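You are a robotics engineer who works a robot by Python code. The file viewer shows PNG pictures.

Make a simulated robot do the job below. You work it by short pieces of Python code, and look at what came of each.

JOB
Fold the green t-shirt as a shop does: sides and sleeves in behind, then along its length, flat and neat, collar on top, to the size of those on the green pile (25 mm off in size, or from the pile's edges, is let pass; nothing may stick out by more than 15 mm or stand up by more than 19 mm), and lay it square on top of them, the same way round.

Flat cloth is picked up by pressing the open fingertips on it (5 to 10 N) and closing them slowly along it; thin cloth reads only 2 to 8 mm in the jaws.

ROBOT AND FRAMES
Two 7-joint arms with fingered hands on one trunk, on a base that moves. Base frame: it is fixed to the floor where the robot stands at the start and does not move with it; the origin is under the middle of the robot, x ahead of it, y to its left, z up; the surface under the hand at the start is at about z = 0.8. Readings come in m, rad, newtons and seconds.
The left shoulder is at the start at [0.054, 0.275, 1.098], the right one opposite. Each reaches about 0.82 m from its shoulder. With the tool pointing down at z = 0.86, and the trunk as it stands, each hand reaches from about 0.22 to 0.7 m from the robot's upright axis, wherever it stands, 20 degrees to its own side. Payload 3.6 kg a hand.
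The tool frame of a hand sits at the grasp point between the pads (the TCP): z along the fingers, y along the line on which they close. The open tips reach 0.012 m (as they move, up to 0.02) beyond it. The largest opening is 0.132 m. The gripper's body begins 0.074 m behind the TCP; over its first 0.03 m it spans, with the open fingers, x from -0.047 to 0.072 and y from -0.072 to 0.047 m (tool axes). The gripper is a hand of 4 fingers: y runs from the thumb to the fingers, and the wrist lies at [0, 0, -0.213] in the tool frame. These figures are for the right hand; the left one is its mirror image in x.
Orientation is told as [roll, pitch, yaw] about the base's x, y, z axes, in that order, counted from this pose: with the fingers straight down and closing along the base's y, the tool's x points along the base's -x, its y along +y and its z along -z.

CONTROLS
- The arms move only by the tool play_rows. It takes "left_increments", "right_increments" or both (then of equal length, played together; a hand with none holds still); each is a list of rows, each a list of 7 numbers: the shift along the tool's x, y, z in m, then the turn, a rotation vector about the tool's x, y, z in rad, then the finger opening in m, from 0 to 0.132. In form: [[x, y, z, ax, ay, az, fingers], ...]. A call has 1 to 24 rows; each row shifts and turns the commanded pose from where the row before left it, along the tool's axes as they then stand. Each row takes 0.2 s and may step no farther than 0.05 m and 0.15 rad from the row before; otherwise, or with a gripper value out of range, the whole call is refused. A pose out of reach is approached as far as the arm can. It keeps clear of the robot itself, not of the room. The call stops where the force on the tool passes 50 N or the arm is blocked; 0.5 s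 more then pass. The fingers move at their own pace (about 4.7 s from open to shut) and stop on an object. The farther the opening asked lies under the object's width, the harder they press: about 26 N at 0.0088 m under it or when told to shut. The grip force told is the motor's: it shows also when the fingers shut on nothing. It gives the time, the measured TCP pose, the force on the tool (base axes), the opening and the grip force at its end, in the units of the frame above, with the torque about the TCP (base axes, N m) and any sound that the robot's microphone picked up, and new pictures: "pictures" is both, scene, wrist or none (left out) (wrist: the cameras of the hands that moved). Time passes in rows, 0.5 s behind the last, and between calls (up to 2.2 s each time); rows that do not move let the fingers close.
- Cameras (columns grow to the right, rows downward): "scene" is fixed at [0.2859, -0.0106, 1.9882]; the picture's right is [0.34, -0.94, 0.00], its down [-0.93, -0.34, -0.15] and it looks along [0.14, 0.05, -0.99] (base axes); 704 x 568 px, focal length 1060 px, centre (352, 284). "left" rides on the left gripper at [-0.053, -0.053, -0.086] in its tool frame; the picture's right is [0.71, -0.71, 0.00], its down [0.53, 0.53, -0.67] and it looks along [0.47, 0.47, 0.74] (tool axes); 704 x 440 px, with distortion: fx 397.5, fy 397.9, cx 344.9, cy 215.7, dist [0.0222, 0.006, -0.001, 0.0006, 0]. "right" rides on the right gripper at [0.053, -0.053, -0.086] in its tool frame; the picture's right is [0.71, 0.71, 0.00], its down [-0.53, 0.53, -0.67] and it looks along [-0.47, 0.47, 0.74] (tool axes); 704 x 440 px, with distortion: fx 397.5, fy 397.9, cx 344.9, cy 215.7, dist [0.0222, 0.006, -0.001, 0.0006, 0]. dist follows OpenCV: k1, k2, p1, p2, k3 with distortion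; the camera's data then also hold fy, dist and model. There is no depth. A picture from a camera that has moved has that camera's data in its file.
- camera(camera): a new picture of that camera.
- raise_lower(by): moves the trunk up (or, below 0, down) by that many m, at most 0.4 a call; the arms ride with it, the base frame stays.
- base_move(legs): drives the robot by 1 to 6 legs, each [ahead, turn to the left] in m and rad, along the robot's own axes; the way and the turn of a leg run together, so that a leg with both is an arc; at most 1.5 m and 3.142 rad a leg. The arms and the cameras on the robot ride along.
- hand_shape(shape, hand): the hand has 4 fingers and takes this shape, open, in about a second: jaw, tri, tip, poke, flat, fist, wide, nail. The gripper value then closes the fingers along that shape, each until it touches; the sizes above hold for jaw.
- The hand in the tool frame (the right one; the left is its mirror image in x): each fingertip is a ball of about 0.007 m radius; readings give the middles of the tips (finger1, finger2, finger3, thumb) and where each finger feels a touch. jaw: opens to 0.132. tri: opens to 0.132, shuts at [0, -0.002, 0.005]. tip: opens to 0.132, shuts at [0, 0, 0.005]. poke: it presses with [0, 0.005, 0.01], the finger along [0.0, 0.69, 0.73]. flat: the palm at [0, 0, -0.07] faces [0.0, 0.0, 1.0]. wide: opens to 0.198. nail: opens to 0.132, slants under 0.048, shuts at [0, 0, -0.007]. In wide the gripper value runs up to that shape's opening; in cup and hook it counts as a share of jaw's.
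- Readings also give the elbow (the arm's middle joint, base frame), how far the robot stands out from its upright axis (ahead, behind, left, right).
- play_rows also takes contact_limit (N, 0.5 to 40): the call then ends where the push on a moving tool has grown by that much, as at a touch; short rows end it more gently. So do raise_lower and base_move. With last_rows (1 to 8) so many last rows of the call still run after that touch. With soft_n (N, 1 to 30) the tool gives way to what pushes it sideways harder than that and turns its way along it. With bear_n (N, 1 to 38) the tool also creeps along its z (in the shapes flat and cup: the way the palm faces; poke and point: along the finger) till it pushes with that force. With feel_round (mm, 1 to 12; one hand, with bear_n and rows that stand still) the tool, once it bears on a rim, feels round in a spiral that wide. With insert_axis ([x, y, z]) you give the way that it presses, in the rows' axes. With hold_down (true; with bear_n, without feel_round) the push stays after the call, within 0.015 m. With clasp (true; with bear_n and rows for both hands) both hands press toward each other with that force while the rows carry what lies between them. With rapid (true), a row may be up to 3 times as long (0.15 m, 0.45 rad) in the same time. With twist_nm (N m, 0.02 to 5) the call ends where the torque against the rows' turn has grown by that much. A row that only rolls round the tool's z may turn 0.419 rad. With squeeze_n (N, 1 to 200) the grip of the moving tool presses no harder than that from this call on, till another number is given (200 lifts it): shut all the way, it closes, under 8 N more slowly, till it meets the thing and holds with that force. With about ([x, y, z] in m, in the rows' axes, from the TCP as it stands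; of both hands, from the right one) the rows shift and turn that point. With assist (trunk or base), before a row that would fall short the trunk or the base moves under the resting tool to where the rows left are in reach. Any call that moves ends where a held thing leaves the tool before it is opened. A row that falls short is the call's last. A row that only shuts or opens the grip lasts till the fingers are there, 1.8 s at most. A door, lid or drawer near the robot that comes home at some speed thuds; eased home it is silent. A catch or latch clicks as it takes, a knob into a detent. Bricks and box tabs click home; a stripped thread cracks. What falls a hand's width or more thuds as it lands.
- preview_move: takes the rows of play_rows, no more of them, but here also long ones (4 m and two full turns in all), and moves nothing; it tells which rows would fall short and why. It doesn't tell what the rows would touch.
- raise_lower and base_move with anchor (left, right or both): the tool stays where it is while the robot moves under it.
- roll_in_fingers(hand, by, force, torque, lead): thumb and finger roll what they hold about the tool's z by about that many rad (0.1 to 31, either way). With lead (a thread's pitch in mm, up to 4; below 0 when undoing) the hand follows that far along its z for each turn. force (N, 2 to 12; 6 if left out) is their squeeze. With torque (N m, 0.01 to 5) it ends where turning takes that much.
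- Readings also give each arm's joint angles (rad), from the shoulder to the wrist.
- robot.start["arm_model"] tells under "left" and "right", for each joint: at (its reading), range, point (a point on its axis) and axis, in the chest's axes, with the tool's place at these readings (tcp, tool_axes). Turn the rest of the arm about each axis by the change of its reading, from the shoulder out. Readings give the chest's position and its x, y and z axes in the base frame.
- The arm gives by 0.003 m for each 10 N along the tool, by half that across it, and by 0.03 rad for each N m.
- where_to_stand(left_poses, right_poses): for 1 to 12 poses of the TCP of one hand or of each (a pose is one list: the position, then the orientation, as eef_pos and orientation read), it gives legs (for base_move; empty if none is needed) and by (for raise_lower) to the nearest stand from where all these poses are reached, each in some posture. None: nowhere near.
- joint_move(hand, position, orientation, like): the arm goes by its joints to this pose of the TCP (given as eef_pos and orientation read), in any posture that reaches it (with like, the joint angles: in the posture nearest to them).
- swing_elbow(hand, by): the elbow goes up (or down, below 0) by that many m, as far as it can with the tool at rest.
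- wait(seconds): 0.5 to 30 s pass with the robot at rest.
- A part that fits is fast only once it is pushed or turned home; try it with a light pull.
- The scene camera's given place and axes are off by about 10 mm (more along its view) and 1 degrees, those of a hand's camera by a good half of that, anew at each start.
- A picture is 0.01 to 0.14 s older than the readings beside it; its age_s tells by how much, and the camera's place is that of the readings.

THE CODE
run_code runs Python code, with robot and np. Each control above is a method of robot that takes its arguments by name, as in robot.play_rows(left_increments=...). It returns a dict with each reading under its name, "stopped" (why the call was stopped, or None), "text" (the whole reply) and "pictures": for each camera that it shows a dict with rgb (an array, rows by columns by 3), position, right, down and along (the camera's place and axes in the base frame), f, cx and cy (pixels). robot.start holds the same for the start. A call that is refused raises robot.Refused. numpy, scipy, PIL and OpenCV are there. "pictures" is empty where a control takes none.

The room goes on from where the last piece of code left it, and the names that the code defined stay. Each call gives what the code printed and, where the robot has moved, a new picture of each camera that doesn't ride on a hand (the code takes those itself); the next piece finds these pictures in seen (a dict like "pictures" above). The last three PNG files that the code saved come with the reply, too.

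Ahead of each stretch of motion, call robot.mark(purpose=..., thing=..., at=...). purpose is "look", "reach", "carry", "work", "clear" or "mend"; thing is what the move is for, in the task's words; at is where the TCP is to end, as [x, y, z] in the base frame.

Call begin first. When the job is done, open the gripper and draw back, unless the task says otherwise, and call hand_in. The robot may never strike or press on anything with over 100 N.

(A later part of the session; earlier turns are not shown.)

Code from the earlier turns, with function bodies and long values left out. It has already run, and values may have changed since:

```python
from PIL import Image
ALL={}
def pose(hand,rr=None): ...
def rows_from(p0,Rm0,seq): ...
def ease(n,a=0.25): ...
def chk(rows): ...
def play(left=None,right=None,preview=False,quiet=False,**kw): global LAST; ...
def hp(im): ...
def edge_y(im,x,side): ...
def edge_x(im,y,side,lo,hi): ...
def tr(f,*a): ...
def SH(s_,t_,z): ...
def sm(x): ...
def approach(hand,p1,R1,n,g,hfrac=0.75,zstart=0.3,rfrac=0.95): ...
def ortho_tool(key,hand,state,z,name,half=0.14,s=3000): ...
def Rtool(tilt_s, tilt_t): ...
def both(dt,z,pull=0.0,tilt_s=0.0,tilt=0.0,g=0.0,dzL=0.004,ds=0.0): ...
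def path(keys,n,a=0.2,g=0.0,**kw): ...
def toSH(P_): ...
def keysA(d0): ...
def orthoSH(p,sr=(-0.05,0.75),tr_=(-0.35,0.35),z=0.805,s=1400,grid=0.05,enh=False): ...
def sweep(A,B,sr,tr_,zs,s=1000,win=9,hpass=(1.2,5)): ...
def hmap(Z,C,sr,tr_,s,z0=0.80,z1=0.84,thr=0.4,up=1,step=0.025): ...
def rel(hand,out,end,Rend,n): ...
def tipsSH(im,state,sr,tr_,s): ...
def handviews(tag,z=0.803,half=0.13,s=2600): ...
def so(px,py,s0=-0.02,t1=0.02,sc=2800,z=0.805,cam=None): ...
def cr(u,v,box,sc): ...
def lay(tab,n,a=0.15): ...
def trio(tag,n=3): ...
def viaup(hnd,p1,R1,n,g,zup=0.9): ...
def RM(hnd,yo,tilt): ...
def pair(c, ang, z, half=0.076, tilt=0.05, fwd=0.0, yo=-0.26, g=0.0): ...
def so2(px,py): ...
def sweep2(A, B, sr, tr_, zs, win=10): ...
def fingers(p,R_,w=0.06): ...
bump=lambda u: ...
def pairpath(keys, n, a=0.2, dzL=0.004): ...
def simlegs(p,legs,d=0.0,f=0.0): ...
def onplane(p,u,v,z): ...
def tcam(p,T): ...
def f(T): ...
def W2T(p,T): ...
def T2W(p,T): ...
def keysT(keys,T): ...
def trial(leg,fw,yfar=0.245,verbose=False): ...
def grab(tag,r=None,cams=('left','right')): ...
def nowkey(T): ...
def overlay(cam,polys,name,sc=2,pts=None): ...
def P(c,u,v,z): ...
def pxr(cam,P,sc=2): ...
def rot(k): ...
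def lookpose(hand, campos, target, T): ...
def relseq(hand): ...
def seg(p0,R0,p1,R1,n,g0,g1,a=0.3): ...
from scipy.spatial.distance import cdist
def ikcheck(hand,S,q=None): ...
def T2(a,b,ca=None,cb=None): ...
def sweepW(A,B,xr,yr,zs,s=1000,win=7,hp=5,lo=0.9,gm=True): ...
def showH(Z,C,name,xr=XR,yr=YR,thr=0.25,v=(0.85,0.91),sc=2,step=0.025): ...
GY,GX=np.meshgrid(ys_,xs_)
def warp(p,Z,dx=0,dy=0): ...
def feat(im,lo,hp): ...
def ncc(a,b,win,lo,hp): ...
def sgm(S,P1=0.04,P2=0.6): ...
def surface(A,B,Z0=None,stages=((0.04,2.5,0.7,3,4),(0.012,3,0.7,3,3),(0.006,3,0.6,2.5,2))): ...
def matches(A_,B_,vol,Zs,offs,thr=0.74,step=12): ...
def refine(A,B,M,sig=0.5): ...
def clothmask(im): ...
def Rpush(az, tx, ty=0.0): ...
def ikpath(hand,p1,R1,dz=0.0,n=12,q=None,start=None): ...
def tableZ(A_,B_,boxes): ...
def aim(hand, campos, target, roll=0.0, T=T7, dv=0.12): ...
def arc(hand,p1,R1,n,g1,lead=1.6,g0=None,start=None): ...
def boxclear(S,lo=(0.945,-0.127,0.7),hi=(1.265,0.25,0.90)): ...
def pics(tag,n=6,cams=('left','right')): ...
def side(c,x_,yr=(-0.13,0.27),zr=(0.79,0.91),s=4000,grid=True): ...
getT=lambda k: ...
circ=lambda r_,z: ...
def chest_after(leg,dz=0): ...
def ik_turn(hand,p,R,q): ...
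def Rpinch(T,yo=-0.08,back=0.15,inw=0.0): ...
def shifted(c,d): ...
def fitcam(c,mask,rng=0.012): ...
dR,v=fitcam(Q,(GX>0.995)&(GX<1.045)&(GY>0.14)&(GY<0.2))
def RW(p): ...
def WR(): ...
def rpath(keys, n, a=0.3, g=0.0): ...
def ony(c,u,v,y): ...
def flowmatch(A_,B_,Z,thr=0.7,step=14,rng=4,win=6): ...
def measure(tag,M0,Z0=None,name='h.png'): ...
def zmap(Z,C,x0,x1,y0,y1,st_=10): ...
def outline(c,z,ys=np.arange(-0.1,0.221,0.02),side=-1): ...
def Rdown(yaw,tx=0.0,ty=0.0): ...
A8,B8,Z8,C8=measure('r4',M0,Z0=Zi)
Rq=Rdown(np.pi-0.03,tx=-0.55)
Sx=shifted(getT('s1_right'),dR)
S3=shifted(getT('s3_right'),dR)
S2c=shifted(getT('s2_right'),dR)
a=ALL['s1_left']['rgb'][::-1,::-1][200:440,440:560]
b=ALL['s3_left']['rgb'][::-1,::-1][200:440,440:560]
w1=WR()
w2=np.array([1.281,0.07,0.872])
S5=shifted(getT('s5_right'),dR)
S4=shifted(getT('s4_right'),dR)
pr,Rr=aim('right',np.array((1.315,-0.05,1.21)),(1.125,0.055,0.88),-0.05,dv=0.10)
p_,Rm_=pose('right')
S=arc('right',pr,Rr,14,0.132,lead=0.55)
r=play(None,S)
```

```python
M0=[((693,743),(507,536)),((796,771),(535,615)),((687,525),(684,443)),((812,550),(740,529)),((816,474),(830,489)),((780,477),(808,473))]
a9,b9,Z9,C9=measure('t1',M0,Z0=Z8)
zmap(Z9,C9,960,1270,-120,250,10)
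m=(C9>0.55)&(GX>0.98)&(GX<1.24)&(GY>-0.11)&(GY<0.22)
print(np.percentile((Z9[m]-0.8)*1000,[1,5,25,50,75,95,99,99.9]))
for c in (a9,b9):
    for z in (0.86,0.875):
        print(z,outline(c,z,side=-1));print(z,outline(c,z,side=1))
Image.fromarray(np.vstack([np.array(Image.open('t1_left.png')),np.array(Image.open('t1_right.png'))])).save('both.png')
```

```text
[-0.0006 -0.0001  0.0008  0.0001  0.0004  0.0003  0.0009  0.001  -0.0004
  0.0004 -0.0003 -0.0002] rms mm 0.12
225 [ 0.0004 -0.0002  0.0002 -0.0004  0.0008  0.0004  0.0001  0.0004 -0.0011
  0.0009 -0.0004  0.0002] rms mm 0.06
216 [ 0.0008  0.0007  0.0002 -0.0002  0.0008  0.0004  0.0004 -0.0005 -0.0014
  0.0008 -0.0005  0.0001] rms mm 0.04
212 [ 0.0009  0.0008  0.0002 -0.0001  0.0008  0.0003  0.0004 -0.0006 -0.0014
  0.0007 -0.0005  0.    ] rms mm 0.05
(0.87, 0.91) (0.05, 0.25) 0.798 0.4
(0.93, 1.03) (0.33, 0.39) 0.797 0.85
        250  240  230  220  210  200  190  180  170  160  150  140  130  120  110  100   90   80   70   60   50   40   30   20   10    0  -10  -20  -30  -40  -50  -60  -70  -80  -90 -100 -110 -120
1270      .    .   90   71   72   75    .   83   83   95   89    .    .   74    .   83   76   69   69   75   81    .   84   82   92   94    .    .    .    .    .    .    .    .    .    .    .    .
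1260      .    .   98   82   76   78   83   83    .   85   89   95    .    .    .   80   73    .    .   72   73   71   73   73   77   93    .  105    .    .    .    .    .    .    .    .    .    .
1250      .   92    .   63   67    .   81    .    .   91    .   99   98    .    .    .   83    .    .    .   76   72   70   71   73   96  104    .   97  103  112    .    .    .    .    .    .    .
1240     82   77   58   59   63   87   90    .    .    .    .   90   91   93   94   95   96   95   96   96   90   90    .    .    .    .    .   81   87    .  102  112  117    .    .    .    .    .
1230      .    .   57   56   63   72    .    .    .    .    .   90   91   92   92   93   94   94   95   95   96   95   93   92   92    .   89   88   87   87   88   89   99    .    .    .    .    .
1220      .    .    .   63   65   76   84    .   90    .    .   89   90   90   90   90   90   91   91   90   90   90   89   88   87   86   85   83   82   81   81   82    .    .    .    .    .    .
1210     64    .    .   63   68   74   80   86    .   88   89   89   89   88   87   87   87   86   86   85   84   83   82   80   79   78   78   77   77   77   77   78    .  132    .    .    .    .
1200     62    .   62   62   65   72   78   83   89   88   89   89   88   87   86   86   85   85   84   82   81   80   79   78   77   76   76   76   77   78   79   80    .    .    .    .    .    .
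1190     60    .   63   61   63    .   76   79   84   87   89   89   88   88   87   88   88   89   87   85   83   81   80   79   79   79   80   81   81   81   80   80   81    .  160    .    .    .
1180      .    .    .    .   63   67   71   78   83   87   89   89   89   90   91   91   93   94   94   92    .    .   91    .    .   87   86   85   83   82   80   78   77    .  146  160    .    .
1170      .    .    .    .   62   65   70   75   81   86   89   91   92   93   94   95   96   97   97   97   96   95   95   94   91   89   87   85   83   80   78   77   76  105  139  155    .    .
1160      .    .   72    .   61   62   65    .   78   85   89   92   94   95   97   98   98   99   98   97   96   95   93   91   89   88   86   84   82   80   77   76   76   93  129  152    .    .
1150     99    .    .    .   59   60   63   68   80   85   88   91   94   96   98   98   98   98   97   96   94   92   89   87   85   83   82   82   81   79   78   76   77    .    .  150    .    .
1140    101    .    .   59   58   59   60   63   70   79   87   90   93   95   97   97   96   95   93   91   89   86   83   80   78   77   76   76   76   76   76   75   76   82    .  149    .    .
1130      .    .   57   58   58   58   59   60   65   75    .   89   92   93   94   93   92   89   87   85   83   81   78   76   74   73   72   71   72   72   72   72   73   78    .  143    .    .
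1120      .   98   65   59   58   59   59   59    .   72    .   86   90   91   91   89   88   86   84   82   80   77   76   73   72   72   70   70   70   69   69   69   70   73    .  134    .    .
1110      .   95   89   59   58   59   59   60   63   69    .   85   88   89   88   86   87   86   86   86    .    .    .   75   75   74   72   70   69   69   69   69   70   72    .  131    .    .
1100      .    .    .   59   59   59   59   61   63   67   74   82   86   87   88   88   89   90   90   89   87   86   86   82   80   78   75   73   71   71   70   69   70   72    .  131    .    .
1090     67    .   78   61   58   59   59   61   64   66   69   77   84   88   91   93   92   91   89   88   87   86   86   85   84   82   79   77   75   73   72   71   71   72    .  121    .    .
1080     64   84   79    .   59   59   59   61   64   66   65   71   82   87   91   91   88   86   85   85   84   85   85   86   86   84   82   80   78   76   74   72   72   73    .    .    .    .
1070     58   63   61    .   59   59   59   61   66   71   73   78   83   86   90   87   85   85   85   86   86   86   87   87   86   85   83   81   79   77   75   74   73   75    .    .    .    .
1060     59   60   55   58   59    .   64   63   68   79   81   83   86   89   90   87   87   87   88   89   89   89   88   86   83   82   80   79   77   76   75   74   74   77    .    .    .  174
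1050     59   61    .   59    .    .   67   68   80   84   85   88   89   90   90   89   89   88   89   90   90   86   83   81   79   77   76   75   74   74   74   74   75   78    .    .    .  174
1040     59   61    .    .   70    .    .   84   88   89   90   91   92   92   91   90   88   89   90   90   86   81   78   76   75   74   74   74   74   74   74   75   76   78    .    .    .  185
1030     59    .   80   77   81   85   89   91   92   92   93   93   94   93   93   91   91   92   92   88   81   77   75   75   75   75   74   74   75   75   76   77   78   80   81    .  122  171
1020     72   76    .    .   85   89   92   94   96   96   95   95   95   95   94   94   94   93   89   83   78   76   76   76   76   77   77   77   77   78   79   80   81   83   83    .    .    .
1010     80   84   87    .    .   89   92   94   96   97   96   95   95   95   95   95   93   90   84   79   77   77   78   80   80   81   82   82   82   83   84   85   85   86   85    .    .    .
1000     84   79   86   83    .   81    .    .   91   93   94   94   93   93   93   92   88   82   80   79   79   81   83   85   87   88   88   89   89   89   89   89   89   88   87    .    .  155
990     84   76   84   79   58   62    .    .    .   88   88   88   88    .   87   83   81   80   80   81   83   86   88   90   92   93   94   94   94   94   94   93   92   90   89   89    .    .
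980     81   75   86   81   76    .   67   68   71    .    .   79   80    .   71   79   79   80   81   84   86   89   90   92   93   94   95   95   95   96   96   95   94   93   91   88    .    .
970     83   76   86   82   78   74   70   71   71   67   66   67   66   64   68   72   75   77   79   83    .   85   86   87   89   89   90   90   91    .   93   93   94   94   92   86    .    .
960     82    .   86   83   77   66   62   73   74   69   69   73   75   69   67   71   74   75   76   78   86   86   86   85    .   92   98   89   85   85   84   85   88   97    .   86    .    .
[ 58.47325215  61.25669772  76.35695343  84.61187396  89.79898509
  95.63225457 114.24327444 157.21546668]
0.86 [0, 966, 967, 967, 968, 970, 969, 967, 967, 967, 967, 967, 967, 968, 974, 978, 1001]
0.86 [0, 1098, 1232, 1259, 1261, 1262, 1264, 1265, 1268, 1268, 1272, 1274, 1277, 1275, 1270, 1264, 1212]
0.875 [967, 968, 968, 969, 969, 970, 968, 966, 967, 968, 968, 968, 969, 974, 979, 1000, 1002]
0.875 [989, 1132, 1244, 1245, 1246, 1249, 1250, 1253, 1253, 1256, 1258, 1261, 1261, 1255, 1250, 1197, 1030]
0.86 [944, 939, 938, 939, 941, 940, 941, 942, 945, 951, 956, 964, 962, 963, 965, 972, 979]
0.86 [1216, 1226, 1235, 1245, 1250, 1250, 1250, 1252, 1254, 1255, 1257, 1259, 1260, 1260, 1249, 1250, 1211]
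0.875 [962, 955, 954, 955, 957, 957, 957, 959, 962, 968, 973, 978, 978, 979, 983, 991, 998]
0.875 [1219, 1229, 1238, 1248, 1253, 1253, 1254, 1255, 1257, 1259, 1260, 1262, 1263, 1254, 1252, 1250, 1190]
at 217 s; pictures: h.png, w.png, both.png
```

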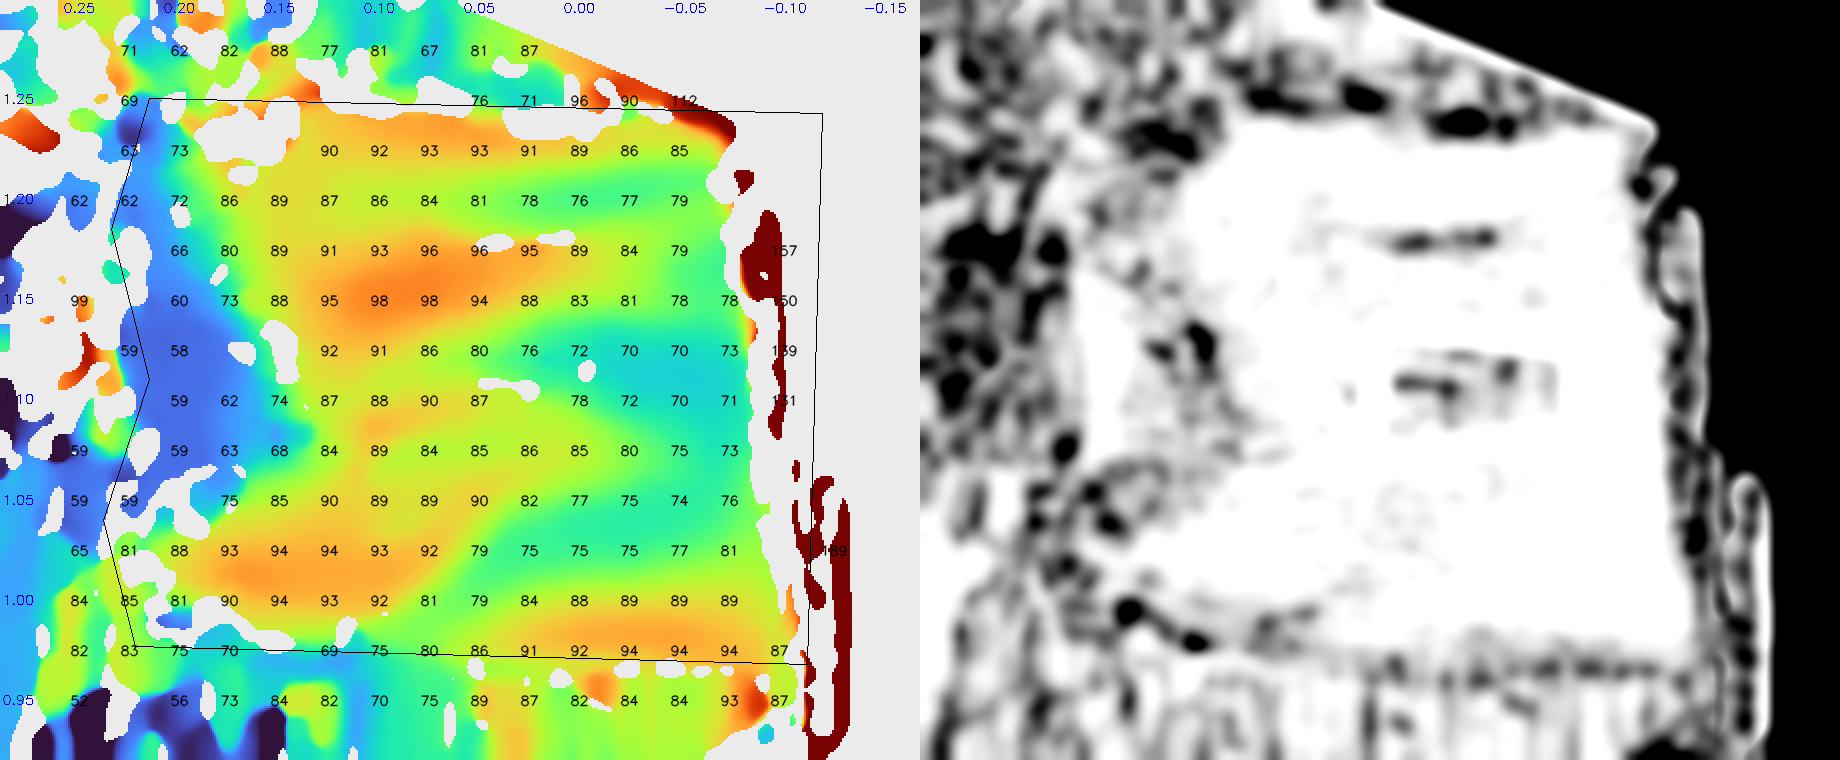

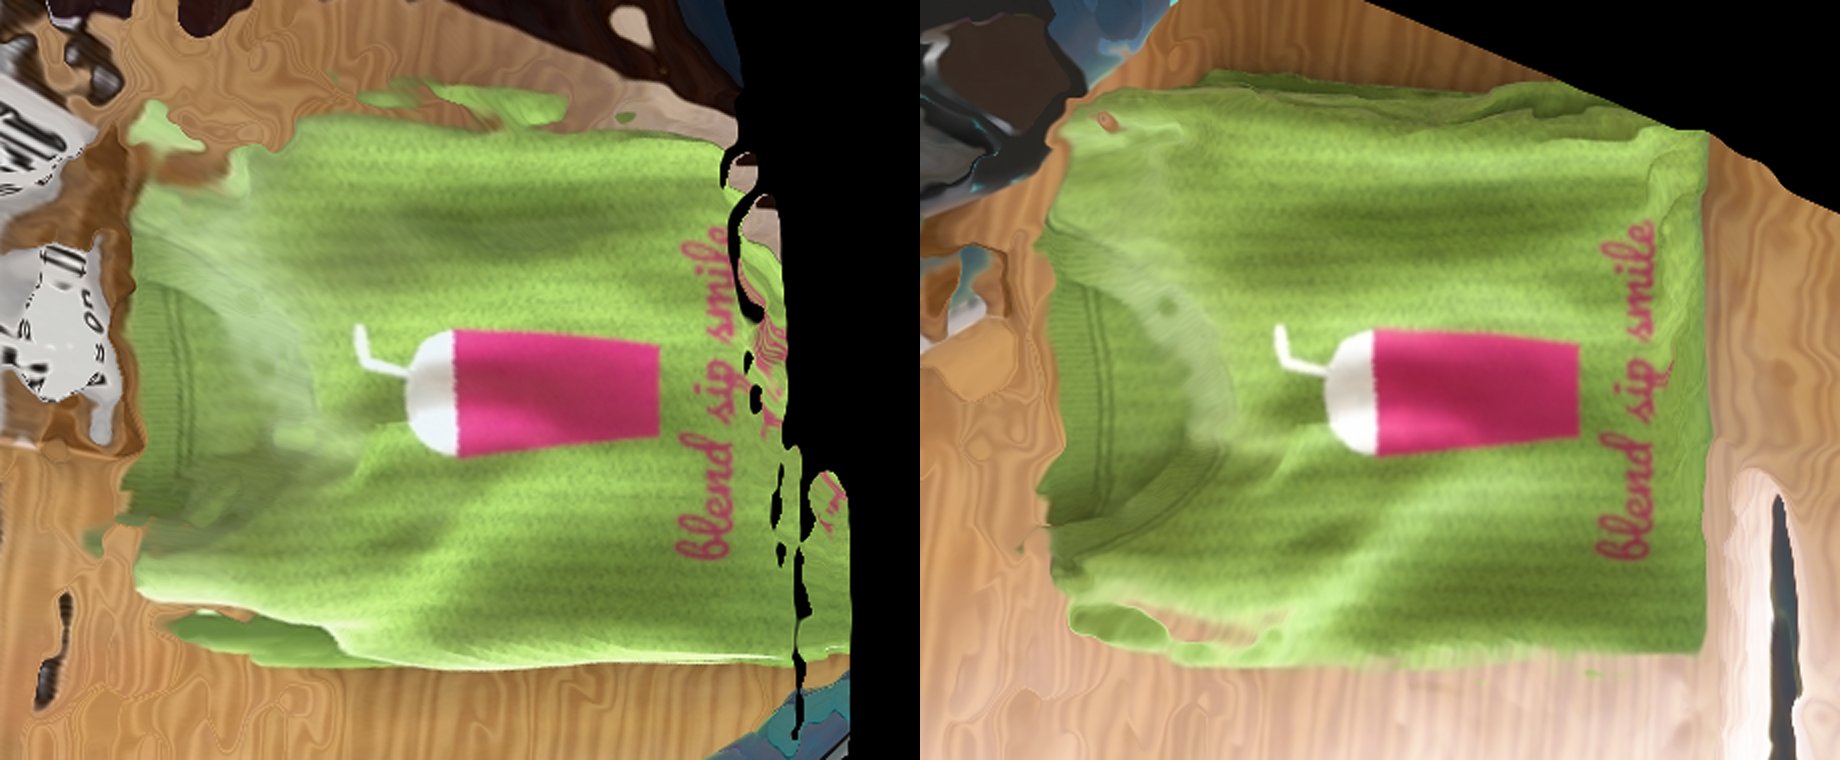

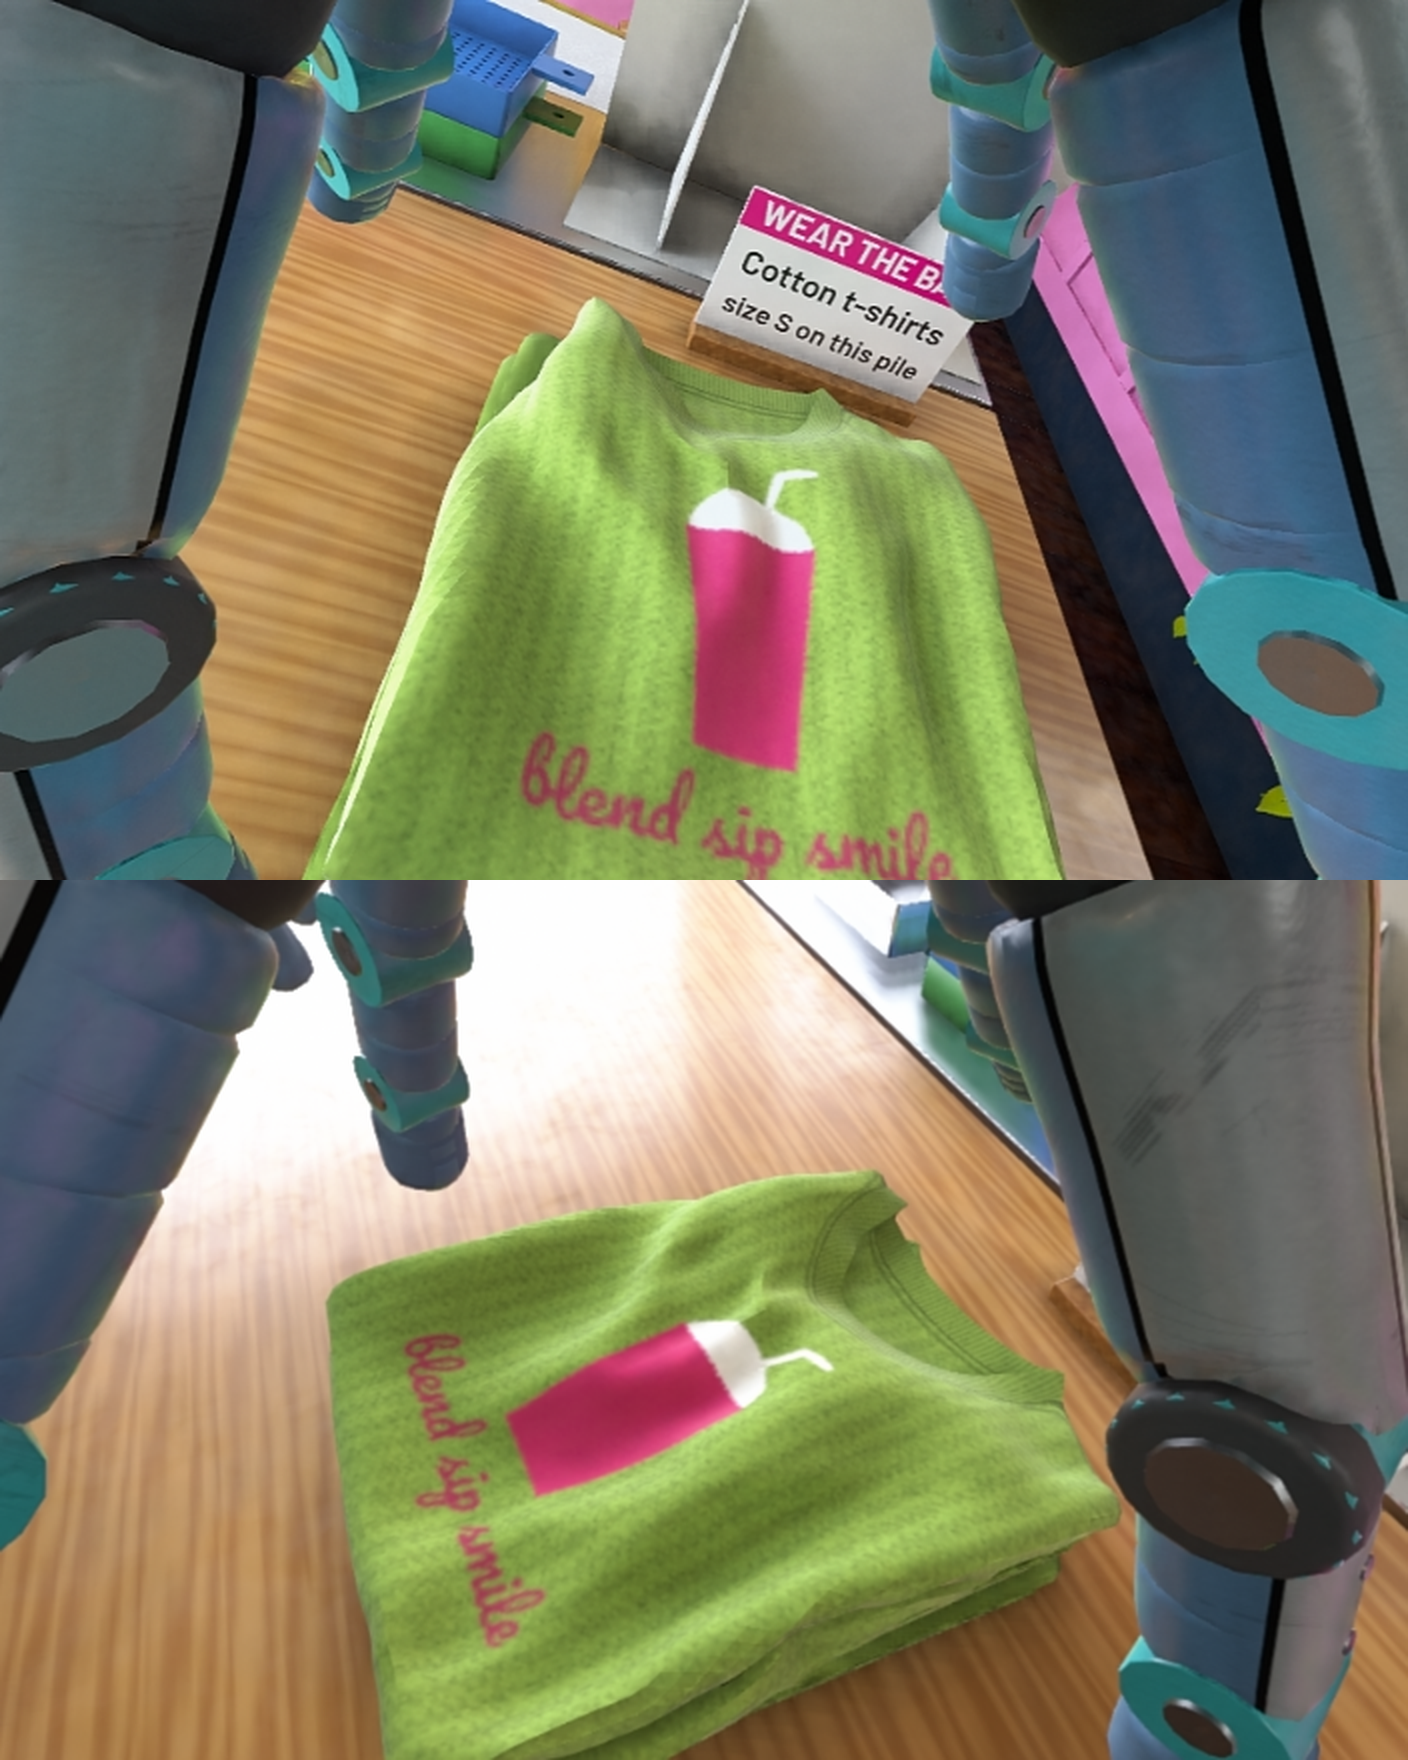

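Request:
hand_in()

```text
Handed in.
```

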